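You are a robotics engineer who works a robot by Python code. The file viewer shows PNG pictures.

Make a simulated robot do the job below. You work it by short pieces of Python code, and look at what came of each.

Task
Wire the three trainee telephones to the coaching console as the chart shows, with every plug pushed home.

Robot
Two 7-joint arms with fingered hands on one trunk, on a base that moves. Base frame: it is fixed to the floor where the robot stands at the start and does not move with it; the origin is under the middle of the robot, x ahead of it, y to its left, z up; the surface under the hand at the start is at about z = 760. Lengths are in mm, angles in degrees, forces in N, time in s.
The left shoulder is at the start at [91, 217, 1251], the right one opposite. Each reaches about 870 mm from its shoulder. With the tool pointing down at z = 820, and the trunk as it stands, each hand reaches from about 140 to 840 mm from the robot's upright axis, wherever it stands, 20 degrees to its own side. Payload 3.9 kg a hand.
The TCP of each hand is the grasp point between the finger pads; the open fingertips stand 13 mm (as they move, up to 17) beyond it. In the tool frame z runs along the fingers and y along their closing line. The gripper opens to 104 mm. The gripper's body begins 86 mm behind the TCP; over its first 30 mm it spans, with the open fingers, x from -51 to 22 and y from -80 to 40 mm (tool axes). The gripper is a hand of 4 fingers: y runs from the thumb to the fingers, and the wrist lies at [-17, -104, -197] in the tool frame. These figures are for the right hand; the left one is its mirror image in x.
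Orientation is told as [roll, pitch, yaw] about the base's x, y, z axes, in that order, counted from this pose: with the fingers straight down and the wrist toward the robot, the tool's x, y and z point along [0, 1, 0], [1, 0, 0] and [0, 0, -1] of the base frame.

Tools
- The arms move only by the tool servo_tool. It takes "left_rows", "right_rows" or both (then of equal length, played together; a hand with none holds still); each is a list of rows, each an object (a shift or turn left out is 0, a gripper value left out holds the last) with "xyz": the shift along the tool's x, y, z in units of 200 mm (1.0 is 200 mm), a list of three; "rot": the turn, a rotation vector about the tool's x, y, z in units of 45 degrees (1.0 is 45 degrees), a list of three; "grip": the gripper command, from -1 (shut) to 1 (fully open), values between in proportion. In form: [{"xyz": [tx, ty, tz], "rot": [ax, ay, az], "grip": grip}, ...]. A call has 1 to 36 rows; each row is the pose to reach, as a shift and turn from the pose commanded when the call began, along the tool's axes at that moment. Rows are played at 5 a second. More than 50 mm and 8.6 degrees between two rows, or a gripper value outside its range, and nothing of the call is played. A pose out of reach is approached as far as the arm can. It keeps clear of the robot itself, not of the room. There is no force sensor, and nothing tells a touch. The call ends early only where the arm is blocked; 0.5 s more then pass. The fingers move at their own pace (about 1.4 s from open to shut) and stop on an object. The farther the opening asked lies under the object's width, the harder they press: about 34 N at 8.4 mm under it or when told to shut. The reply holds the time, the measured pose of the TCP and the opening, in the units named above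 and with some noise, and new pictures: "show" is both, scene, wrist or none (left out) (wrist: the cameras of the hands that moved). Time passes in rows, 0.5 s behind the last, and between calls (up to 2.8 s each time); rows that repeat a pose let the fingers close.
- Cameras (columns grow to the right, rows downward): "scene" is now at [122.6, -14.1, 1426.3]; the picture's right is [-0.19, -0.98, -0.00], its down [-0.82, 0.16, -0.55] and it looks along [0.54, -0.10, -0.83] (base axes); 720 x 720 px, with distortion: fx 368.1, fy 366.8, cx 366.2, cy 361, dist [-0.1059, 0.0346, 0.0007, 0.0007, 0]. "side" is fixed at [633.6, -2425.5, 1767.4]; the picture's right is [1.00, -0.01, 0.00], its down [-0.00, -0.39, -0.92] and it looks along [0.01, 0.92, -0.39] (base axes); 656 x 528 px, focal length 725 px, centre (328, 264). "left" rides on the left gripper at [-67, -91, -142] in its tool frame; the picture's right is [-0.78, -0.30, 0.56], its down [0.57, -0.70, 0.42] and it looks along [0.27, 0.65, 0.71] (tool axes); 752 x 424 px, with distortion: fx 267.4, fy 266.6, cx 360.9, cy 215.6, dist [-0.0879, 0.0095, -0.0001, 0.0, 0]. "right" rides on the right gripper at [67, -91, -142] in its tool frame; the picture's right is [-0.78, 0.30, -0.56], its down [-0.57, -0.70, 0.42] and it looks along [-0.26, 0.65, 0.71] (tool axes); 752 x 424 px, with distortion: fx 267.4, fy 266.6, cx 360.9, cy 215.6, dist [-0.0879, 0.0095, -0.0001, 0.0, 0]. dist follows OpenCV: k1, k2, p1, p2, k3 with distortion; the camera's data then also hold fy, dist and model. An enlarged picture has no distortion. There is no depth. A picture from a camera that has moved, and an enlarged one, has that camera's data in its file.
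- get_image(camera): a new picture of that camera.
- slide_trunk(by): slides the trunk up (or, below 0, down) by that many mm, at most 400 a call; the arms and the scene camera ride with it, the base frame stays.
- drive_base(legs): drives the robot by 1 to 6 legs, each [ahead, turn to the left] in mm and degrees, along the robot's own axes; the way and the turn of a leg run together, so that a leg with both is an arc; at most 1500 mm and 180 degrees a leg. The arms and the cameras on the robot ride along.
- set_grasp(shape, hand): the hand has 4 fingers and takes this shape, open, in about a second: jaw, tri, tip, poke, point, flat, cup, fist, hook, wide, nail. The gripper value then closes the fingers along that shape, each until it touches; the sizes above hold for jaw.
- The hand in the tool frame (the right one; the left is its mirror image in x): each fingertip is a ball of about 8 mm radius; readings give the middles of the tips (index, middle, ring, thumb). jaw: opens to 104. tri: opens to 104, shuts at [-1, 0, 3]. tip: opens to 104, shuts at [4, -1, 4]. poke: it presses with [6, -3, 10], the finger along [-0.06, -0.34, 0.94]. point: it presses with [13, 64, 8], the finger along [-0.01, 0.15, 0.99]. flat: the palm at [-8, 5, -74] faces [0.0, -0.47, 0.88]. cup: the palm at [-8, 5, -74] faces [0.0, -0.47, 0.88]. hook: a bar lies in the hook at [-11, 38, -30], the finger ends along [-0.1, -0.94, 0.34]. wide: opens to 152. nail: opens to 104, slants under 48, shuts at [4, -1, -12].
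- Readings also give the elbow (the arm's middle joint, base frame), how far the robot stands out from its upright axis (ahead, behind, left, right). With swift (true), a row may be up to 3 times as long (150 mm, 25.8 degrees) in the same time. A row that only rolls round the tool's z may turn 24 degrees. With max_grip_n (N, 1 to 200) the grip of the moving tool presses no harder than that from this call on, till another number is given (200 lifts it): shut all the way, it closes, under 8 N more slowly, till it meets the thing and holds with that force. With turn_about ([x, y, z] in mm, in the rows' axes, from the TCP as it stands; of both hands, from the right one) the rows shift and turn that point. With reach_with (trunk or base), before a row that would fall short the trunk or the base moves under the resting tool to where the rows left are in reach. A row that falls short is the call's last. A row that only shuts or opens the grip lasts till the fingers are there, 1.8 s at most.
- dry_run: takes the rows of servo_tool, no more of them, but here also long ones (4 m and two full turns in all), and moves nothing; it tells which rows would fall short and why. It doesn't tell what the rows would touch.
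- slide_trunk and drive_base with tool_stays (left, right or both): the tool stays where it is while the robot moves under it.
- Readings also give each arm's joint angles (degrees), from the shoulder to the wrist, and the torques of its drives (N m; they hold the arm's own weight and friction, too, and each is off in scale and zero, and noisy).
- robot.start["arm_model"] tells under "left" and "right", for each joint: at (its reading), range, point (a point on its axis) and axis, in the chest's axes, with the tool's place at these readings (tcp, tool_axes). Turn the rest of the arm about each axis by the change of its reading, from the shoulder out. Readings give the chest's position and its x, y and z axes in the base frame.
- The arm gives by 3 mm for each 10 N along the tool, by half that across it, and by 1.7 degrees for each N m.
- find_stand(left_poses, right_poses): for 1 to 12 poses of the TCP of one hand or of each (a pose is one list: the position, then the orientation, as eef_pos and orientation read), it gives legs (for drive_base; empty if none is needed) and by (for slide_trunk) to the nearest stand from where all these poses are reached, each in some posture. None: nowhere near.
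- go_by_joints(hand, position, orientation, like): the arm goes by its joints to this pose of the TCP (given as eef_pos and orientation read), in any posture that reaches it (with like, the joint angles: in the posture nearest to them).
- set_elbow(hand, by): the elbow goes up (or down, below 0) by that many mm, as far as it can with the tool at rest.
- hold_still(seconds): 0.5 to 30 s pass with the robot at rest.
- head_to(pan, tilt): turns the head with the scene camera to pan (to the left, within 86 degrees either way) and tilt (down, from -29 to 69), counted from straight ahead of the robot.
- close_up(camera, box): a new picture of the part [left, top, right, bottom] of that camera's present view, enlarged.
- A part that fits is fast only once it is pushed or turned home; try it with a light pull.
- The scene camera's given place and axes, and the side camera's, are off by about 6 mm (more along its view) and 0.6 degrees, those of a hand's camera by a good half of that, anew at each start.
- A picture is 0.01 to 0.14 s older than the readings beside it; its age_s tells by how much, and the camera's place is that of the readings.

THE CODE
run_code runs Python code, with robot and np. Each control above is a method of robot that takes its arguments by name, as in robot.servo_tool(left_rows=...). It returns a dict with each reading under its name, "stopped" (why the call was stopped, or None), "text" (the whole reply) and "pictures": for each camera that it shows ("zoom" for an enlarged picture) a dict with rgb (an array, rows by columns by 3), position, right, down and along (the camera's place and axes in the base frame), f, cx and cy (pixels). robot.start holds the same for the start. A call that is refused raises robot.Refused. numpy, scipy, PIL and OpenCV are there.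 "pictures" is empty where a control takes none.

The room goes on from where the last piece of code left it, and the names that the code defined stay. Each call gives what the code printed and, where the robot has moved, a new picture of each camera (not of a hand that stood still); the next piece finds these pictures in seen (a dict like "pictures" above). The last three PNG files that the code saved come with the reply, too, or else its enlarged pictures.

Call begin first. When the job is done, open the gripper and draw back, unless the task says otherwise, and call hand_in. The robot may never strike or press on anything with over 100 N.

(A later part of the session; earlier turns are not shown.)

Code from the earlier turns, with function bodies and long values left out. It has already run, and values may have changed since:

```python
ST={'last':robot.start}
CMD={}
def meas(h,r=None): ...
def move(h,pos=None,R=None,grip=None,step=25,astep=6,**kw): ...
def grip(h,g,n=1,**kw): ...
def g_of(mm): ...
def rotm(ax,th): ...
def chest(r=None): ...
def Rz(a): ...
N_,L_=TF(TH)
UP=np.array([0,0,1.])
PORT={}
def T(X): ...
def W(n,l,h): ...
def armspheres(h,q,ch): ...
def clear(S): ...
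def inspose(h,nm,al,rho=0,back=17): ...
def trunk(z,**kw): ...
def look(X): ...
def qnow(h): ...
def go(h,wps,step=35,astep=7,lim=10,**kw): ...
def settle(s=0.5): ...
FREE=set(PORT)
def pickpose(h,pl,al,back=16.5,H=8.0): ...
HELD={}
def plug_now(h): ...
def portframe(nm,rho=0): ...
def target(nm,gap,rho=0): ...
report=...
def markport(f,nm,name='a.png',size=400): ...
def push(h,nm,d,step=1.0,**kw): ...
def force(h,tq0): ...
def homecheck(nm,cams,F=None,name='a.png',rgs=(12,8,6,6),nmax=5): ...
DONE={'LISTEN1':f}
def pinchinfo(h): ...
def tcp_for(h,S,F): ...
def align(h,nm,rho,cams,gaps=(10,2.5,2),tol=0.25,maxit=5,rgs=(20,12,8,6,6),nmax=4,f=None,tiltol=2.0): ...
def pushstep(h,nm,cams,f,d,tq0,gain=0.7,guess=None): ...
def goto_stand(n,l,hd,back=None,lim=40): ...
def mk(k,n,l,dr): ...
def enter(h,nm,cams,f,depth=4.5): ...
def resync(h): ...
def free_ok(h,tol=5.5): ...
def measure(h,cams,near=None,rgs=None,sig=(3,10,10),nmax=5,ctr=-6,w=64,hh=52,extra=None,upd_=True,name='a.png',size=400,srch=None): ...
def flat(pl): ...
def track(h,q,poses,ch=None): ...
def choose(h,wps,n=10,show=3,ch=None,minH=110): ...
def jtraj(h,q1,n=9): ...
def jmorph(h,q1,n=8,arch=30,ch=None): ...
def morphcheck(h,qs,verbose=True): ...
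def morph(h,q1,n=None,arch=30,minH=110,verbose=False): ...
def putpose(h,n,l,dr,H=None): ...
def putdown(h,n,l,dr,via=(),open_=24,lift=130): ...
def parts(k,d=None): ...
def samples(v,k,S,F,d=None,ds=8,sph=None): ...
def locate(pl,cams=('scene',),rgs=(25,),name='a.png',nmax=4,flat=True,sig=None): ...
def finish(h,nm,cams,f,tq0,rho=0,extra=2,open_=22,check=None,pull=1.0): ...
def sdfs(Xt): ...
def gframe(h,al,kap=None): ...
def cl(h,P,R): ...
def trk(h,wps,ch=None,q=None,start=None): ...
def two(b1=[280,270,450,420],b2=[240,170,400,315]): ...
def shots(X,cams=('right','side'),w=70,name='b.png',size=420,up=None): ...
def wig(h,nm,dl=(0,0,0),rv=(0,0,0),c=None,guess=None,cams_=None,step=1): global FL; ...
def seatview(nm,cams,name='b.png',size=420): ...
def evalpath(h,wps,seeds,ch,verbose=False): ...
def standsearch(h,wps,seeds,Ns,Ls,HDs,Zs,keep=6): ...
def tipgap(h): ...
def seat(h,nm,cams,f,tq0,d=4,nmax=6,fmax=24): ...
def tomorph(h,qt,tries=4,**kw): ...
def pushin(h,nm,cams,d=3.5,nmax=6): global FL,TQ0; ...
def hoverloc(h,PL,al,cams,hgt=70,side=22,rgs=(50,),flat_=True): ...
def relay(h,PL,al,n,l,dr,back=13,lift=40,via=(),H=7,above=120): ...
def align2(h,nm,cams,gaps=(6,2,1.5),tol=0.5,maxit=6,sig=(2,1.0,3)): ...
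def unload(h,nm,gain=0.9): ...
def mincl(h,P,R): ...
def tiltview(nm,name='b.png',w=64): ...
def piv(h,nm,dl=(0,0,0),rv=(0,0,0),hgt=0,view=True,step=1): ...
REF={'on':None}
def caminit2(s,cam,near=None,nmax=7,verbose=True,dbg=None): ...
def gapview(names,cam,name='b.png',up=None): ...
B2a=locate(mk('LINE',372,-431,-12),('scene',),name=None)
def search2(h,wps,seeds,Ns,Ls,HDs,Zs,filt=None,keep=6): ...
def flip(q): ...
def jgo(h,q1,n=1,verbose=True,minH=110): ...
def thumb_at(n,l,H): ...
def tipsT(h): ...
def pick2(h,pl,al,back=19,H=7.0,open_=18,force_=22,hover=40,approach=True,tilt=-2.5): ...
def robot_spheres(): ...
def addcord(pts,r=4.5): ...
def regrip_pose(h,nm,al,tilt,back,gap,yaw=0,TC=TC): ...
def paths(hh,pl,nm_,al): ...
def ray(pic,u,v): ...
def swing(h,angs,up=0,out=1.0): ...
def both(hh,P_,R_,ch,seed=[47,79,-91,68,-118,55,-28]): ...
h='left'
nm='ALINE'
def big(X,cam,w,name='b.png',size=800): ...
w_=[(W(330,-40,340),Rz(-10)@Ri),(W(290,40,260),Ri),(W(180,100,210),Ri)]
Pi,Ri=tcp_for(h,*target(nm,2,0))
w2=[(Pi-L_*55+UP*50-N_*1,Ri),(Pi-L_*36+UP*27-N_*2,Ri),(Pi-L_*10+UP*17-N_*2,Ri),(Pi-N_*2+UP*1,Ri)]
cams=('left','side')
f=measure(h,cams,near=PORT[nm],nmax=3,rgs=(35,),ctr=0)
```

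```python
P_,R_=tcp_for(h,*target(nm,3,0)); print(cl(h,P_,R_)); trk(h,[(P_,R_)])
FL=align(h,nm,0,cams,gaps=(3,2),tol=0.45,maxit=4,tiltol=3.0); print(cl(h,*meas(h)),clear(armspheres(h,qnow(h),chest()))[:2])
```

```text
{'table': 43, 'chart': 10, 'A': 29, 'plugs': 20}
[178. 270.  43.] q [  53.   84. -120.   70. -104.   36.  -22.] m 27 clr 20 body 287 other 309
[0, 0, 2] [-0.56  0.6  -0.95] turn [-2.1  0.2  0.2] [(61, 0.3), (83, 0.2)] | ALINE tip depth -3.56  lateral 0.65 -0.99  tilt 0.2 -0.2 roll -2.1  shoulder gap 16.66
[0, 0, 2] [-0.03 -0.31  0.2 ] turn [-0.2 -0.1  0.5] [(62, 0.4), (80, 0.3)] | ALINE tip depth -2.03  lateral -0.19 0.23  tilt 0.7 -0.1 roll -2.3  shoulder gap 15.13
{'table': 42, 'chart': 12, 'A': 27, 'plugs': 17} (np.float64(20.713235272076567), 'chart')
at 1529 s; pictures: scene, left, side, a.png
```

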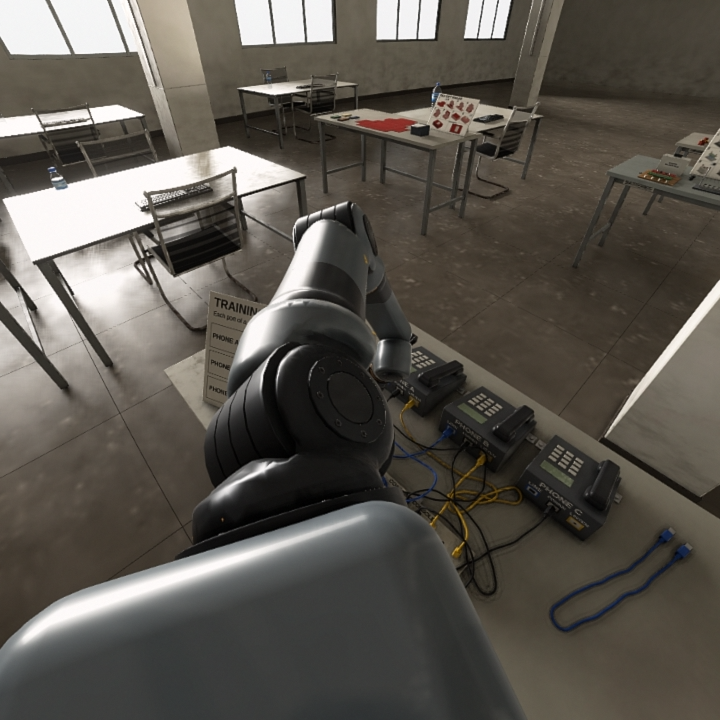

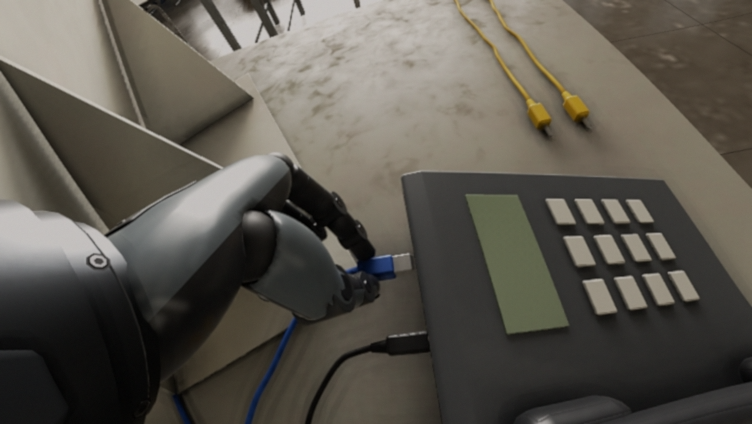

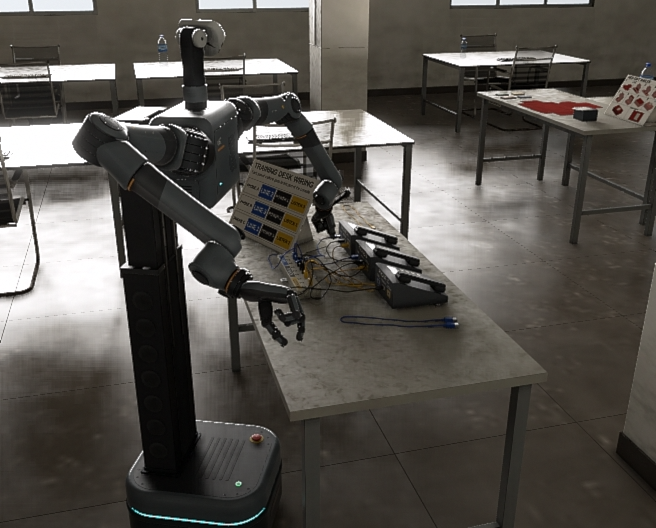

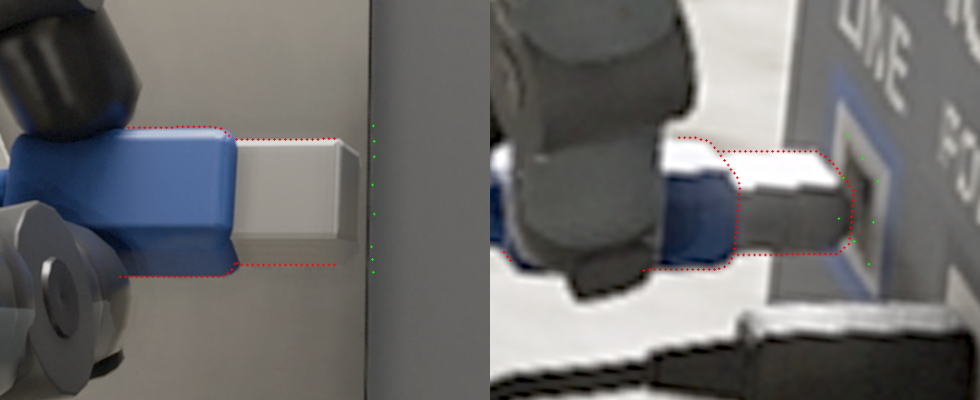

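```python
S_,F_=plug_now(h); Q=rotm(N_,np.radians(2.0)); p,R=CMD[h]; cc=S_+(p-meas(h)[0]); move(h,cc+Q@(p-cc),Q@R,step=1,astep=1); settle()
FL=align2(h,nm,cams,gaps=(1.5,),tol=0.45,maxit=3)
FL,TQ0=enter(h,nm,cams,FL); print(FL['in'],tipsT(h)); tiltview(nm)
```

```text
ref APOWER cam corr (N,L,H) [-0.08 -0.41 -0.03] [(96, 0.6)]
[0, 2] [(62, 0.9), (83, 0.2)] ALINE tip depth -0.85  lateral -0.22 0.16  tilt 0.9 -0.5 roll -0.7  shoulder gap 13.95
enter F [2.4 0.1 0.7] | ALINE tip depth 2.96  lateral 0.16 -0.43  tilt 3.9 1.4 roll -0.1  shoulder gap 10.11 | lag 1.5 tcp off [-0.3 -0.3 -1.3] tips [[-8.1, 10.3, 4.3], [0.8, -12.4, 3.3]] 8.6 [(64, 0.2), (73, 0.2)]
True [array([190.9, 282.9,  39.9]), array([188.9, 258.6,  40.7])]
  ref APOWER cam corr (N,L,H) [-1.46  0.31  0.25] [(85, 0.2)]
at 1534 s; pictures: scene, left, side, a.png, b.png
```

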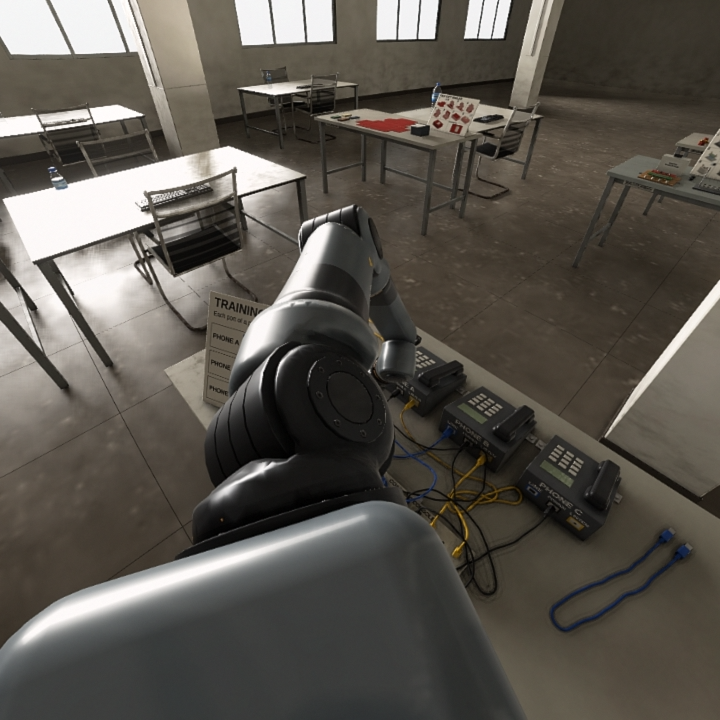

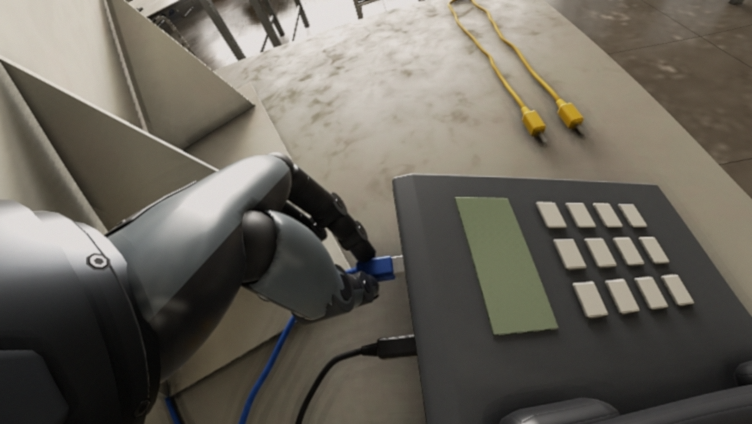

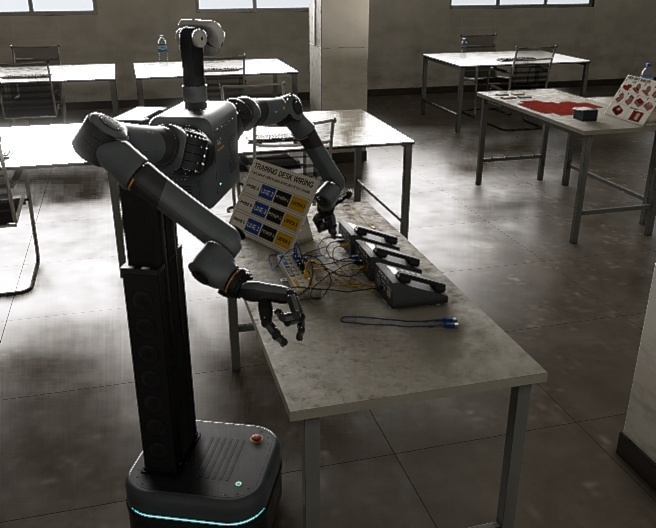

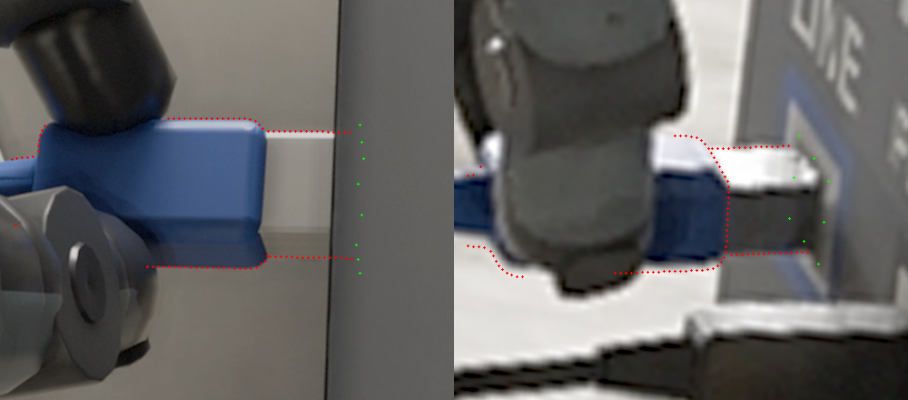

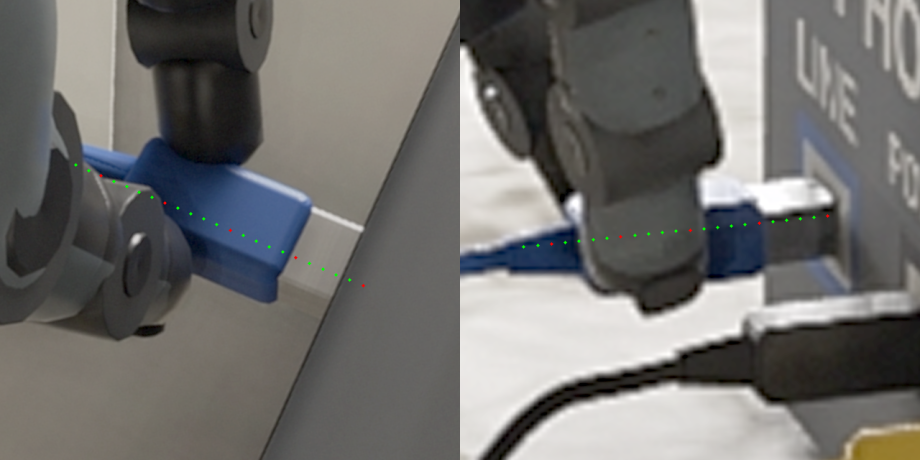

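```python
FREE.discard(nm)
for i in range(4):
    FL=pushstep(h,nm,cams,FL,2.5,TQ0,gain=0.8); print(tipsT(h),tipgap(h))
    if FL['gap']<5.6 or FL['force'][0]>10 or tipgap(h)<6: break
tiltview(nm)
```

```text
push 2.5 lat [1.4 0.5] F [3.  1.  1.9] | ALINE tip depth 3.57  lateral 0.41 -0.19  tilt 3.4 2.6 roll 0.8  shoulder gap 9.50 | lag 3.4 tcp off [-0.8  0.5 -2.6] tips [[-8.1, 10.3, 4.3], [0.8, -12.4, 3.3]] 8.1 [(56, 0.1), (79, 0.1)]
[array([192.9, 283.8,  42. ]), array([190.9, 259.5,  42.8])] 8.40286868382486
push 2.5 lat [1.2 0.9] F [5.7 1.1 2.1] | ALINE tip depth 4.88  lateral 0.87 0.33  tilt 2.6 1.8 roll 0.5  shoulder gap 8.20 | lag 4.6 tcp off [-2.1  0.1 -2.8] tips [[-8.1, 10.3, 4.3], [0.1, -12.8, 2.9]] 8.2 [(53, 0.2), (80, 0.1)]
[array([194.1, 283. ,  42.8]), array([192.8, 258.6,  44.2])] 8.552189311749778
push 2.5 lat [0.9 0.6] F [7.2 1.7 0.9] | ALINE tip depth 6.61  lateral -0.54 0.40  tilt -6.1 -0.4 roll 3.2  shoulder gap 6.42 | lag 5.3 tcp off [-1.6 -0.3 -3.1] tips [[-8.1, 10.3, 4.3], [0.1, -12.8, 2.9]] 8.2 [(67, 0.2), (71, 0.1)]
[array([197.2, 282.7,  43.3]), array([195.8, 258.3,  44.7])] 8.552189311749778
push 2.5 lat [-1.8 -0.1] F [9.2 1.3 1.4] | ALINE tip depth 6.94  lateral -0.67 -0.40  tilt -6.6 -0.1 roll 3.0  shoulder gap 6.07 | lag 7.5 tcp off [-3.2 -0.3 -3.1] tips [[-8.1, 10.3, 4.3], [0.1, -12.8, 2.9]] 8.2 [(63, 0.1), (57, 0.2)]
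[array([198. , 282.9,  41.4]), array([196.7, 258.5,  42.8])] 8.552189311749778
  ref APOWER cam corr (N,L,H) [-0.   -0.41 -0.03] [(89, 0.2)]
at 1542 s; pictures: scene, left, side, a.png, b.png
```

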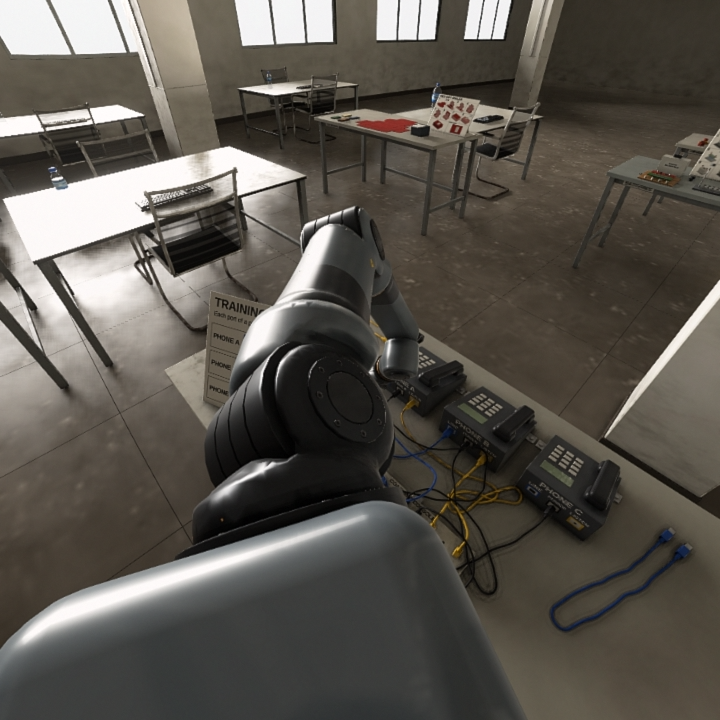

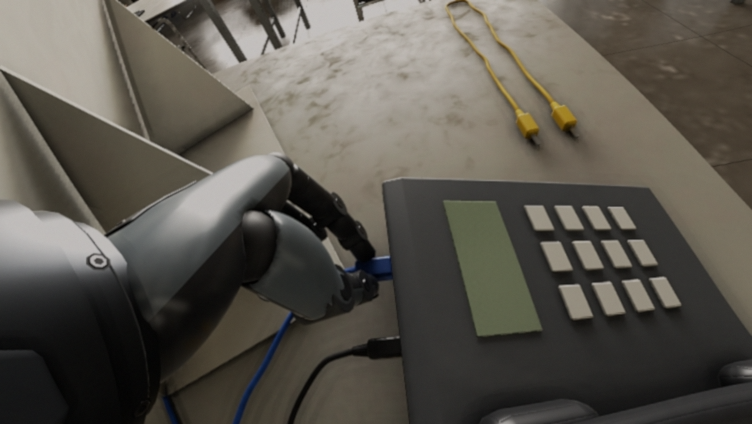

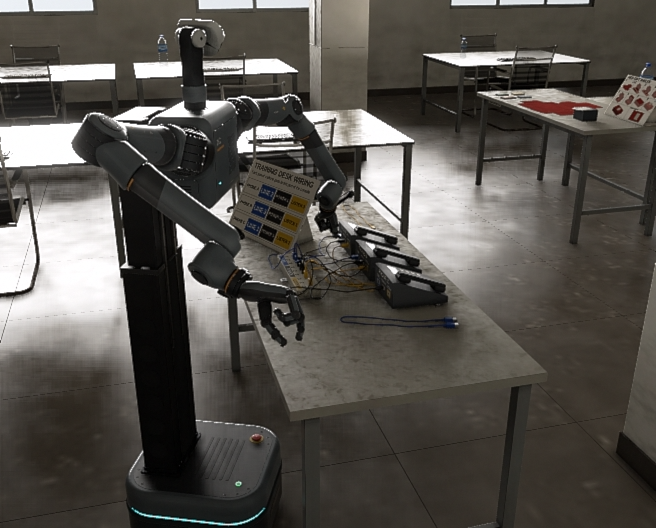

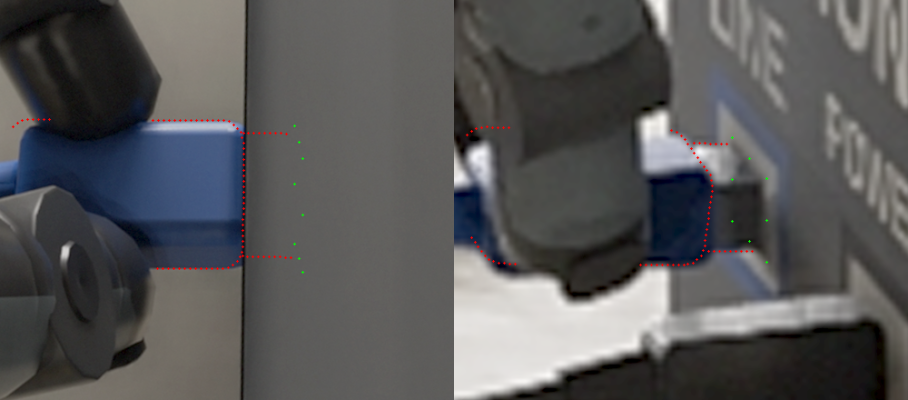

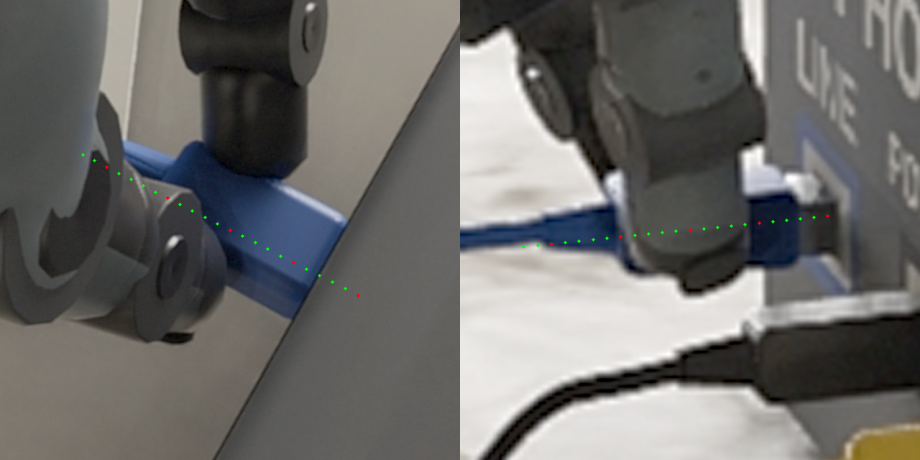

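```python
FL['F']=portframe(nm)
g=wig(h,nm,dl=(2.5,0,-1.5),guess=5); print(tipsT(h),tipgap(h))
for i in range(3):
    if g['gap']<0.7 or g['force'][0]>15.5 or tipgap(h)<5: break
    FL['F']=portframe(nm); g=wig(h,nm,dl=(2.5,-0.3,0),guess=max(0,g['gap']-1.5)); print(tipsT(h),tipgap(h))
tiltview(nm)
```

```text
F [11.1  0.3  1.2] | ALINE tip depth 8.67  lateral 0.58 -0.15  tilt -0.9 -0.1 roll 2.2  shoulder gap 4.43 | lag 8.3 tcp off [-4.6  0.2 -3.4] tips [[-8.1, 10.3, 4.3], [0.8, -12.9, 2.3]] 8.2 [(47, 0.1), (60, 0.2)] {'table': 44, 'chart': 25, 'A': 14, 'plugs': 16}
[array([199.1, 283.2,  40.4]), array([197. , 258.4,  42.2])] 8.928898892650679
F [8.6 1.7 2.1] | ALINE tip depth 12.13  lateral 1.12 0.44  tilt -1.1 -2.1 roll 6.3  shoulder gap 0.96 | lag 7.4 tcp off [-4.   0.1 -3.3] tips [[-8.1, 10.3, 4.3], [0.1, -12.1, 2.6]] 8.6 [(53, 0.1), (57, 0.2)] {'table': 44, 'chart': 28, 'A': 11, 'plugs': 16}
[array([202.3, 282.9,  40.3]), array([200.6, 259. ,  41.9])] 7.914221710103799
F [11.3  1.8  2. ] | ALINE tip depth 14.10  lateral 1.36 0.63  tilt 1.3 0.2 roll 2.6  shoulder gap -1.01 | lag 7.9 tcp off [-6.2  0.1 -3.6] tips [[-8.1, 10.3, 4.3], [0.1, -12.1, 2.6]] 8.6 [(36, 0.1), (33, 0.1)] {'table': 44, 'chart': 29, 'A': 10, 'plugs': 16}
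[array([202.6, 282.8,  40.4]), array([200.9, 259. ,  41.8])] 7.914221710103799
  ref APOWER cam corr (N,L,H) [ 1.28 -1.02 -0.36] [(93, 0.3)]
at 1546 s; pictures: scene, left, side, a.png, b.png
```

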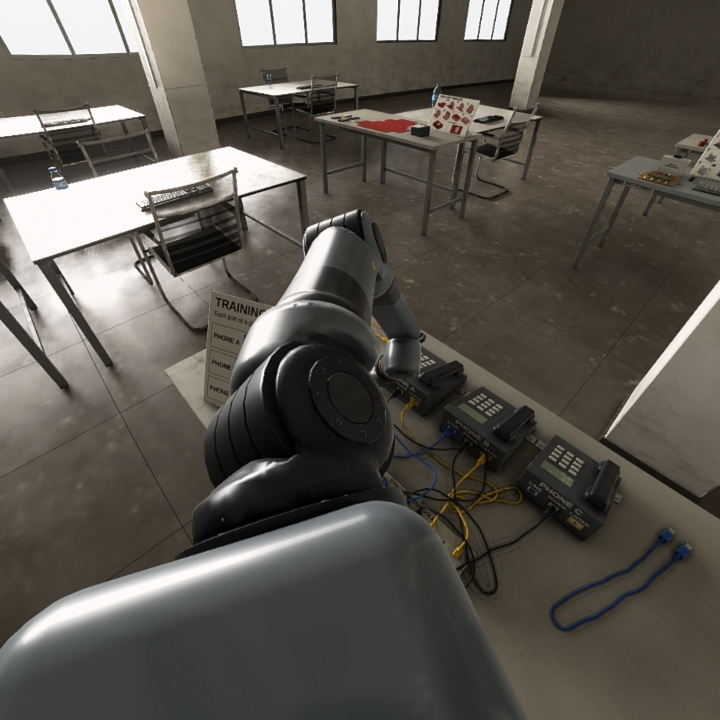

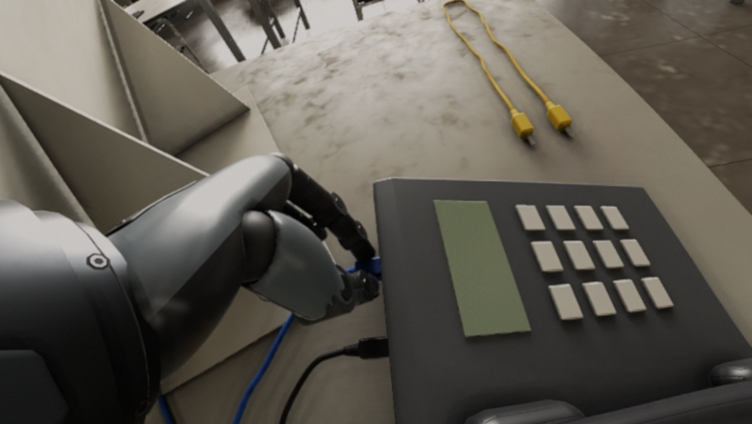

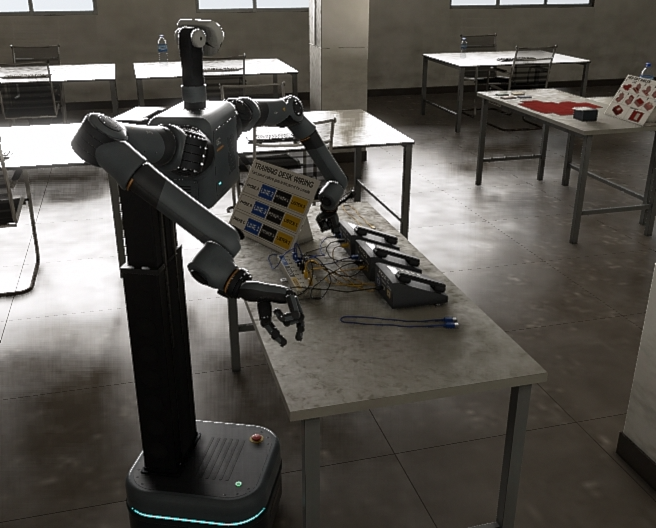

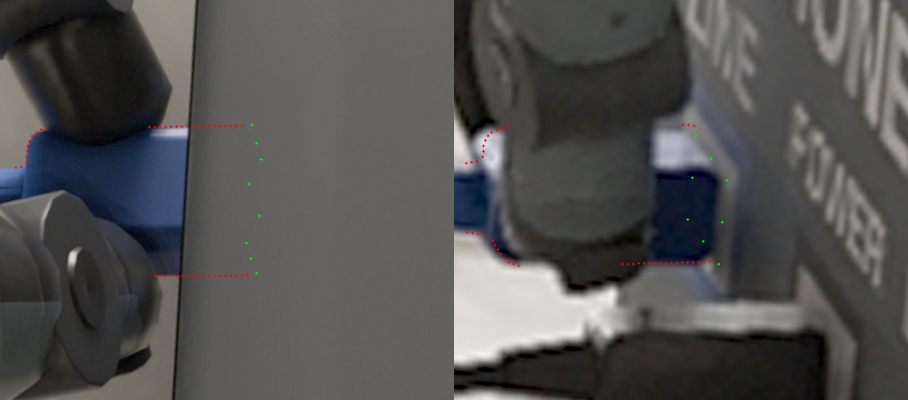

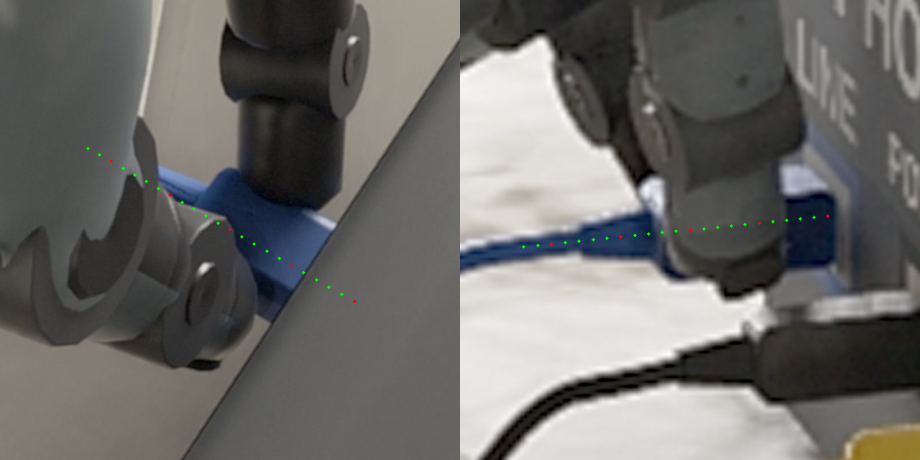

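```python
F0=portframe(nm); push(h,nm,2.5); settle(); print((F0.T@force(h,TQ0)).round(1),tipsT(h))
push(h,nm,-5,step=1.5); settle(); unload(h,nm); push(h,nm,-3,step=1.5); settle(); print((F0.T@force(h,TQ0)).round(1),tipsT(h))
grip(h,g_of(24),3); HELD[h]=None; p,R=CMD[h]
w2=[(p-N_*5+UP*16,R),(p-N_*7-L_*10+UP*27,R),(p-N_*8-L_*36+UP*38,R),(p-N_*10-L_*70+UP*75,R),(W(160,130,200),R)]
for P_,R_ in w2: print(cl(h,P_,R_))
trk(h,w2)
r=go(h,w2[:3],step=8,lim=4)
if r is not None: r=go(h,w2[3:],step=20,lim=8); settle()
DONE[nm]=None; REF['on']=None
g=homecheck(nm,('side','left'),name='a.png'); DONE[nm]=dict(S=g['S'],F=g['F'])
print(T(np.array(robot.get_image(camera='left')['pictures']['left']['position'])))
gapview(['ALINE','APOWER','ALISTEN','BLINE'],'left')
```

```text
[14.8  0.6  2. ] [array([203.7, 282.7,  39.8]), array([202. , 258.9,  41.3])]
unloaded [10.5  0.9 -1.5]
[ 7.   1.3 -0.6] [array([202.2, 282.5,  41.1]), array([201.7, 257.6,  43.1])]
{'table': 60, 'chart': 21, 'A': 15, 'plugs': 28}
{'chart': 26, 'A': 17, 'plugs': 34}
{'chart': 26, 'A': 19, 'plugs': 44}
{'chart': 28, 'A': 32}
{}
[192. 270.  59.] q [  55.   84. -119.   70. -105.   40.  -22.] m 28 clr 35 body 287 other 309
[190. 260.  70.] q [  57.   86. -119.   74. -107.   42.  -21.] m 28 clr 46 body 287 other 308
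[189. 234.  81.] q [  61.   88. -119.   79. -110.   46.  -17.] m 28 clr 73 body 287 other 308
[187. 200. 118.] q [  67.   93. -119.   88. -113.   54.  -15.] m 28 clr 93 body 288 other 308
[160. 130. 200.] q [  78.  104. -115.  109. -116.   71.  -12.] m 29 clr 138 body 287 other 306
ALINE tip depth 12.68  lateral -0.69 -0.85  tilt -2.2 -1.6 roll -8.0  shoulder gap 0.40
[(92, 0.3), (96, 0.5)]
[203.29  66.41 363.6 ]
at 1559 s; pictures: scene, left, side, a.png, b.png
```

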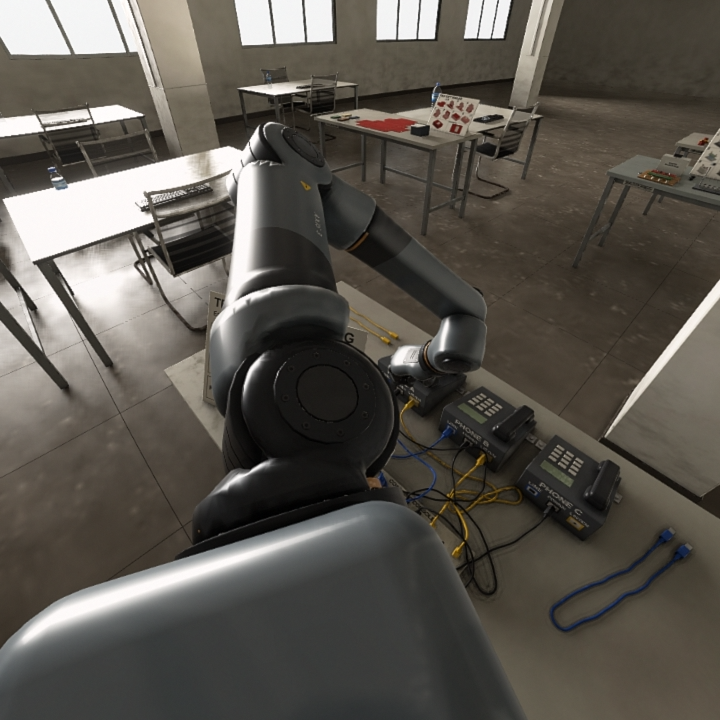

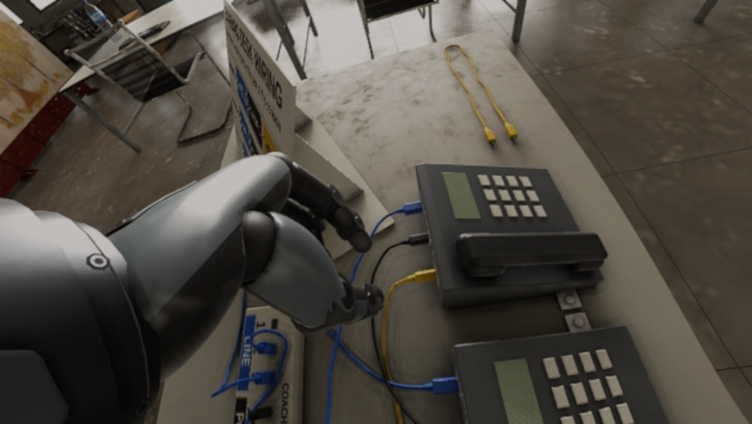

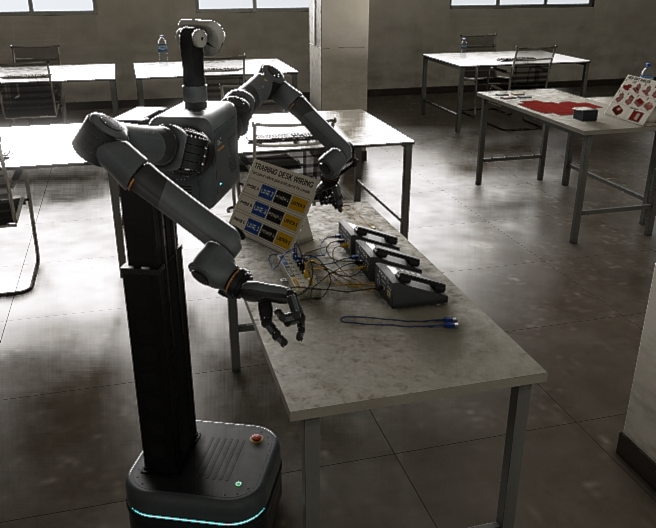

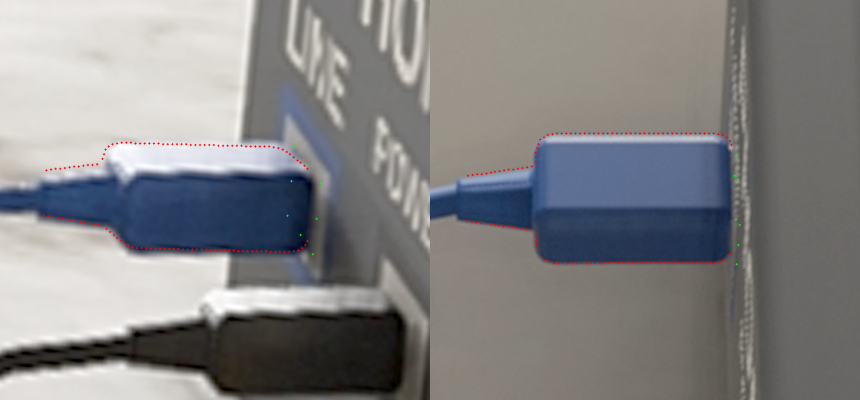

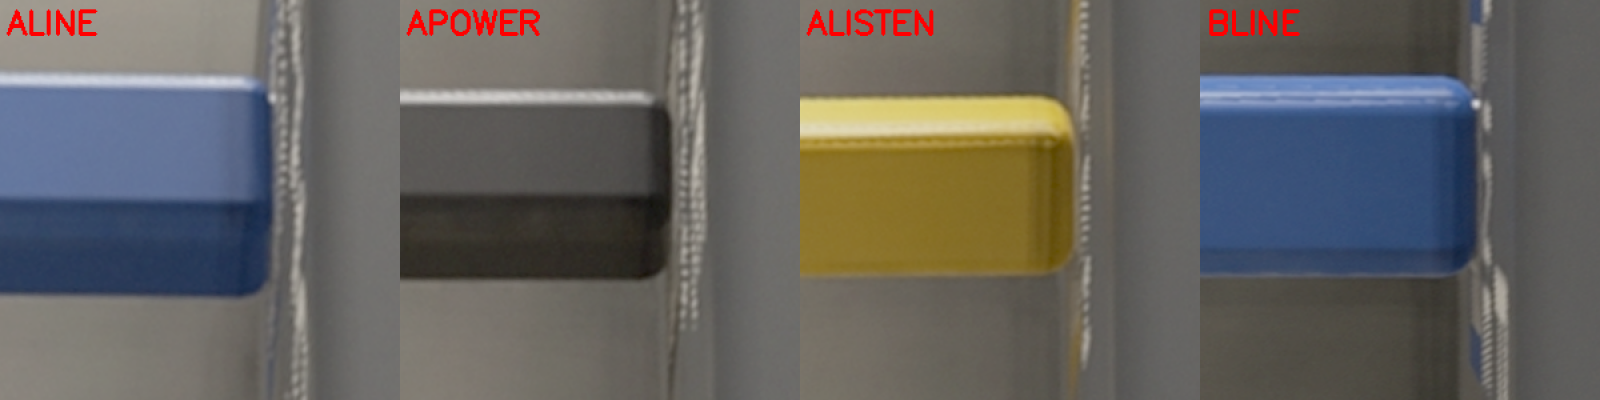

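```python
p,R=CMD[h]; w_=[(W(120,-40,300),Rz(-10)@R),(W(130,-120,330),Rz(-10)@R)]; trk(h,w_)
r=go(h,w_[:1]); settle(); big(W(30,20,50),'left',200,'a.png',800)
r=go(h,w_[1:]); settle()
r=goto_stand(-450,-470,-25); print(T(meas('left')[0]),T(meas('right')[0]))
```

```text
[120. -40. 300.] q [  87.   95. -102.  127. -108.   94.   -3.] m 17 clr 239 body 193 other 305
[ 130. -120.  330.] q [  91.   81.  -97.  119. -100.  100.    2.] m 15 clr 361 body 199 other 305
legs [[0.0, -80.0], [270.0, 0.0], [0.0, 79.0]] sweep (np.float64(217.1836248146692), 'C')
stand [-450. -468.] -27.1 z 1319.4
[  67.22 -404.24  330.7 ] [ -350.4  -1217.49   302.5 ]
at 1572 s; pictures: scene, right, left, side, a.png
```

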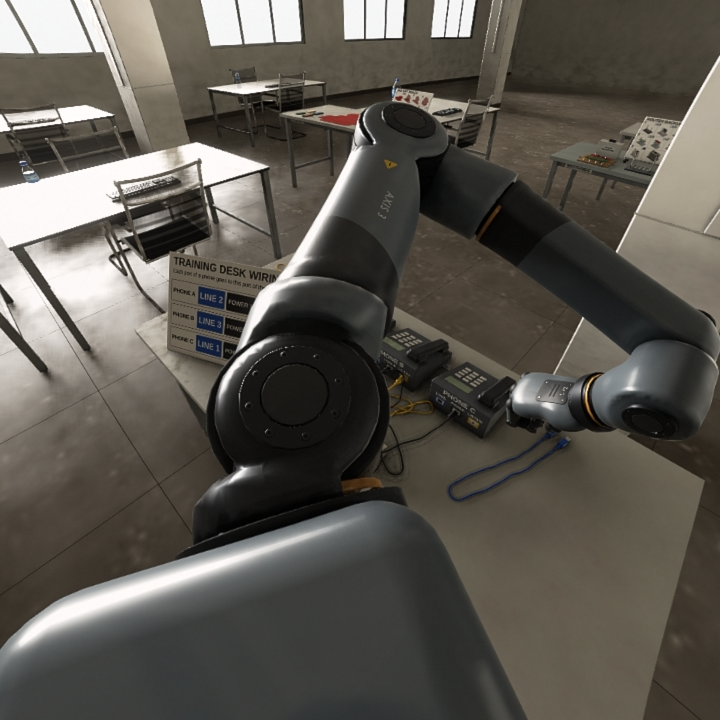

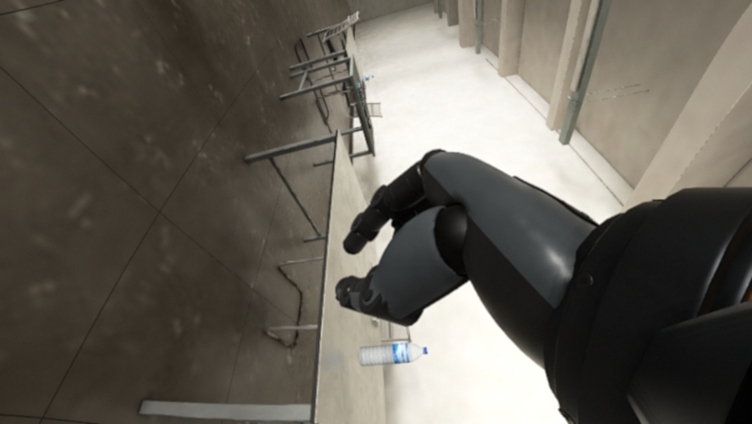

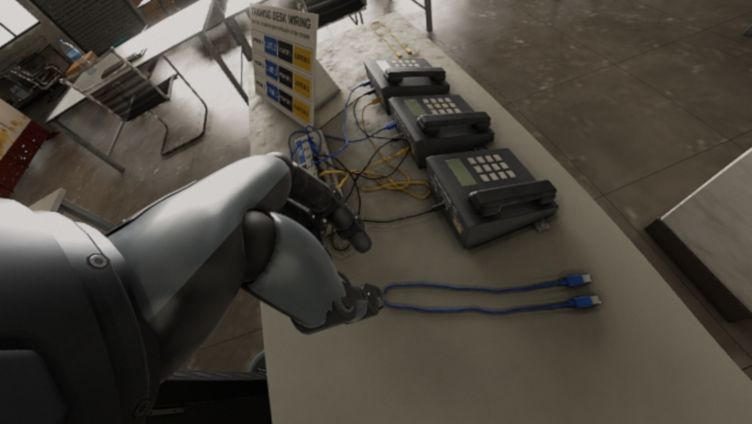

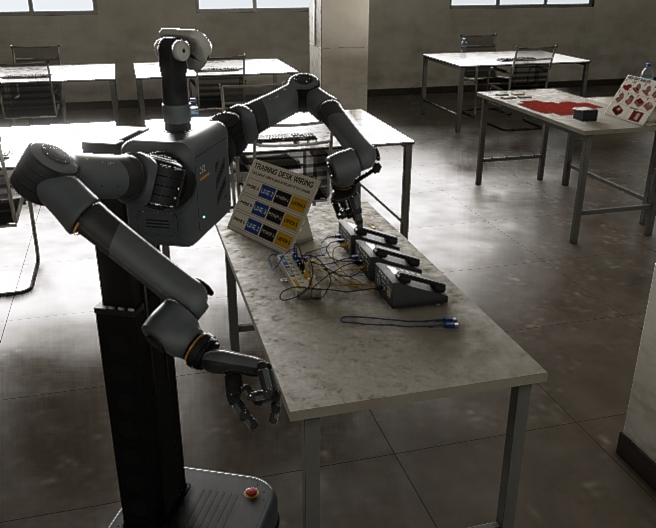

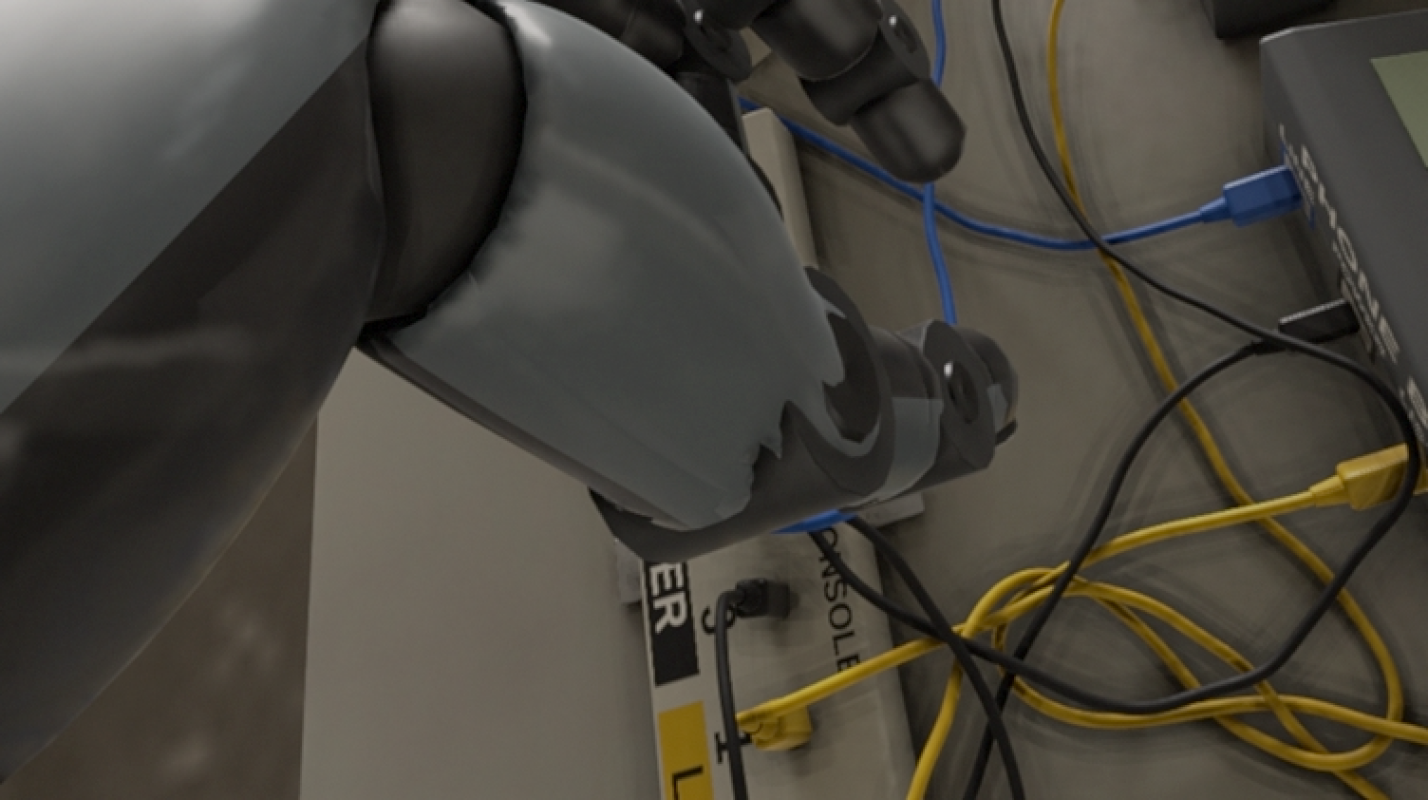

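```python
h='left'; nm='CLINE'; al=60
trunk(1170); look(W(300,-400,0)); print(T(meas(h)[0]))
P,R=pickpose(h,flat(B2a),al,19,7); Pi,Ri=inspose(h,nm,al,0,19)
w_=[(P+UP*150-N_*50,R),(P+UP*70,R),(P,R)]; trk(h,w_+[(P+UP*60-N_*150,R),(Pi-N_*70+UP*90,Ri),(Pi-N_*30,Ri),(Pi,Ri)]); print(cl(h,P,R))
r=go(h,w_[:1]); settle()
PL=hoverloc(h,B2a,al,('left','side'))
```

```text
[  68.07 -404.57  180.7 ]
[ 294. -425.  158.] q [  88.   64. -101.   76. -109.   84.  -16.] m 17 clr 252 body 240 other 305
[ 344. -425.   78.] q [  79.   51. -100.   53. -110.   74.  -22.] m 33 clr 198 body 238 other 306
[ 344. -425.    8.] q [  73.   43. -101.   42. -110.   69.  -22.] m 27 clr 132 body 226 other 307
[ 194. -425.   68.] q [  83.   64. -105.   93. -114.   82.    4.] m 33 clr 142 body 234 other 306
[ 125. -170.  129.] q [  86.  113. -113.  119. -121.   79.   -5.] m 25 clr 182 body 256 other 306
[ 165. -170.   39.] q [  78.   95. -117.  102. -121.   67.    3.] m 29 clr 109 body 275 other 306
[ 195. -170.   39.] q [  78.   91. -117.   95. -118.   66.   -1.] m 30 clr 95 body 282 other 306
{'table': 9}
plug at [ 368.2 -431.1    5.9] dir -14.4 pitch -0.1 roll -0.6 [(142, 0.3), (155, 0.4)]
at 1580 s; pictures: scene, right, left, side, a.png
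```

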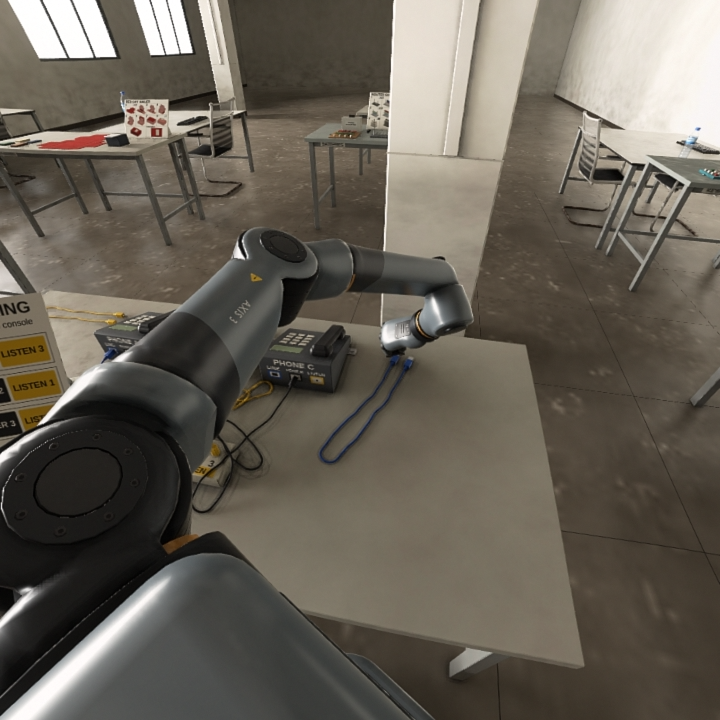

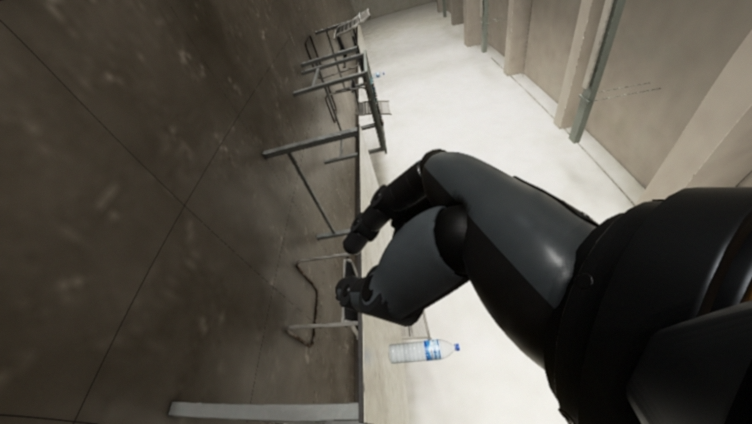

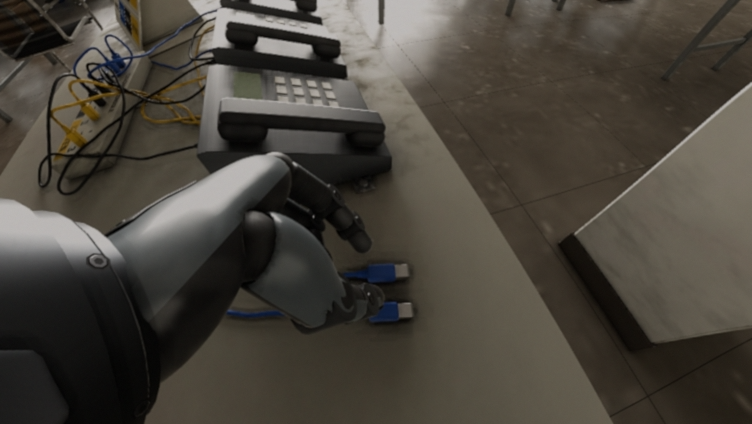

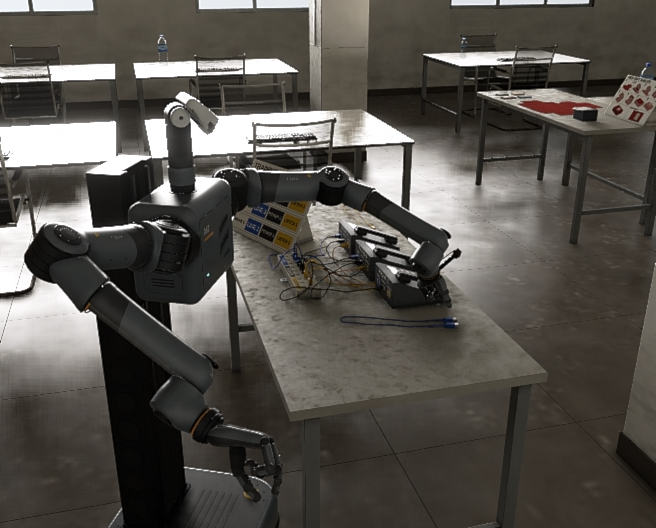

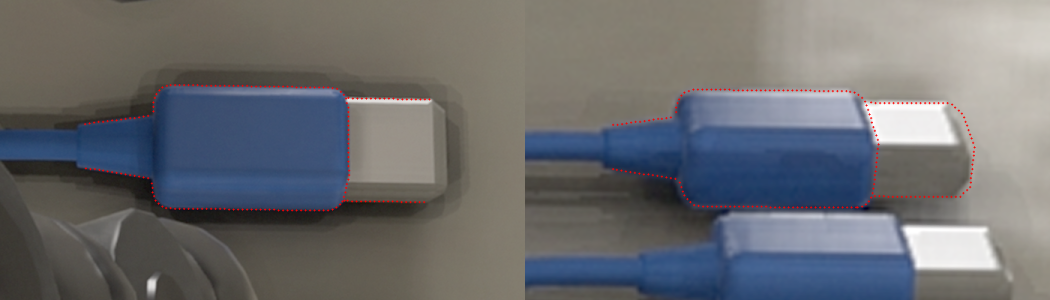

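```python
r=pick2(h,flat(PL),al,back=19,tilt=-3,yaw=5,open_=17)
f=measure(h,('left','side'),nmax=3,rgs=(30,)); pinchinfo(h)
def tipsP(h):
    tp=np.array(ST['last'][h+'_fingertips'])[[0,3]]; S_,F_=plug_now(h); print('tips in plug frame',[(F_.T@(meas(h)[0]+meas(h)[1]@t-S_)).round(1) for t in tp])
tipsP(h)
```

```text
tcp error [ 1.  -1.1 -1.3]
at table [array([ 350.9, -407.4,    8.3]), array([ 347.7, -443.6,    9.1])]
soft [array([ 351. , -412.3,    8.5]), array([ 347.7, -440.7,    9.4])]
down [array([ 349.8, -412.5,    9. ]), array([ 346.1, -440.4,   10.2])]
closed [array([ 351.8, -413.5,   11.4]), array([ 344.7, -437.4,    9.3])] 9.017793667707789
lifted 10.637192044207666
left located on ['LISTEN2'] [-0.1 -0.6 -0.4] maxres 0.01
side located on ['CLISTEN', 'CLINE'] [-0.1  0.2 -0. ] maxres 0.1
shift in plug axes [-0.2  -2.66 -2.1 ] turn [-0.3  2.  -1.1] [(106, 0.2), (107, 0.3)]
pinch in plug frame [-18.9   2.5   1.5] alpha 59.1 u [ 0.32 -0.94 -0.08]
tips in plug frame [array([-19.2,   3.2, -12.7]), array([-18.9,   2.9,  13.9])]
at 1592 s; pictures: scene, left, side, a.png
```

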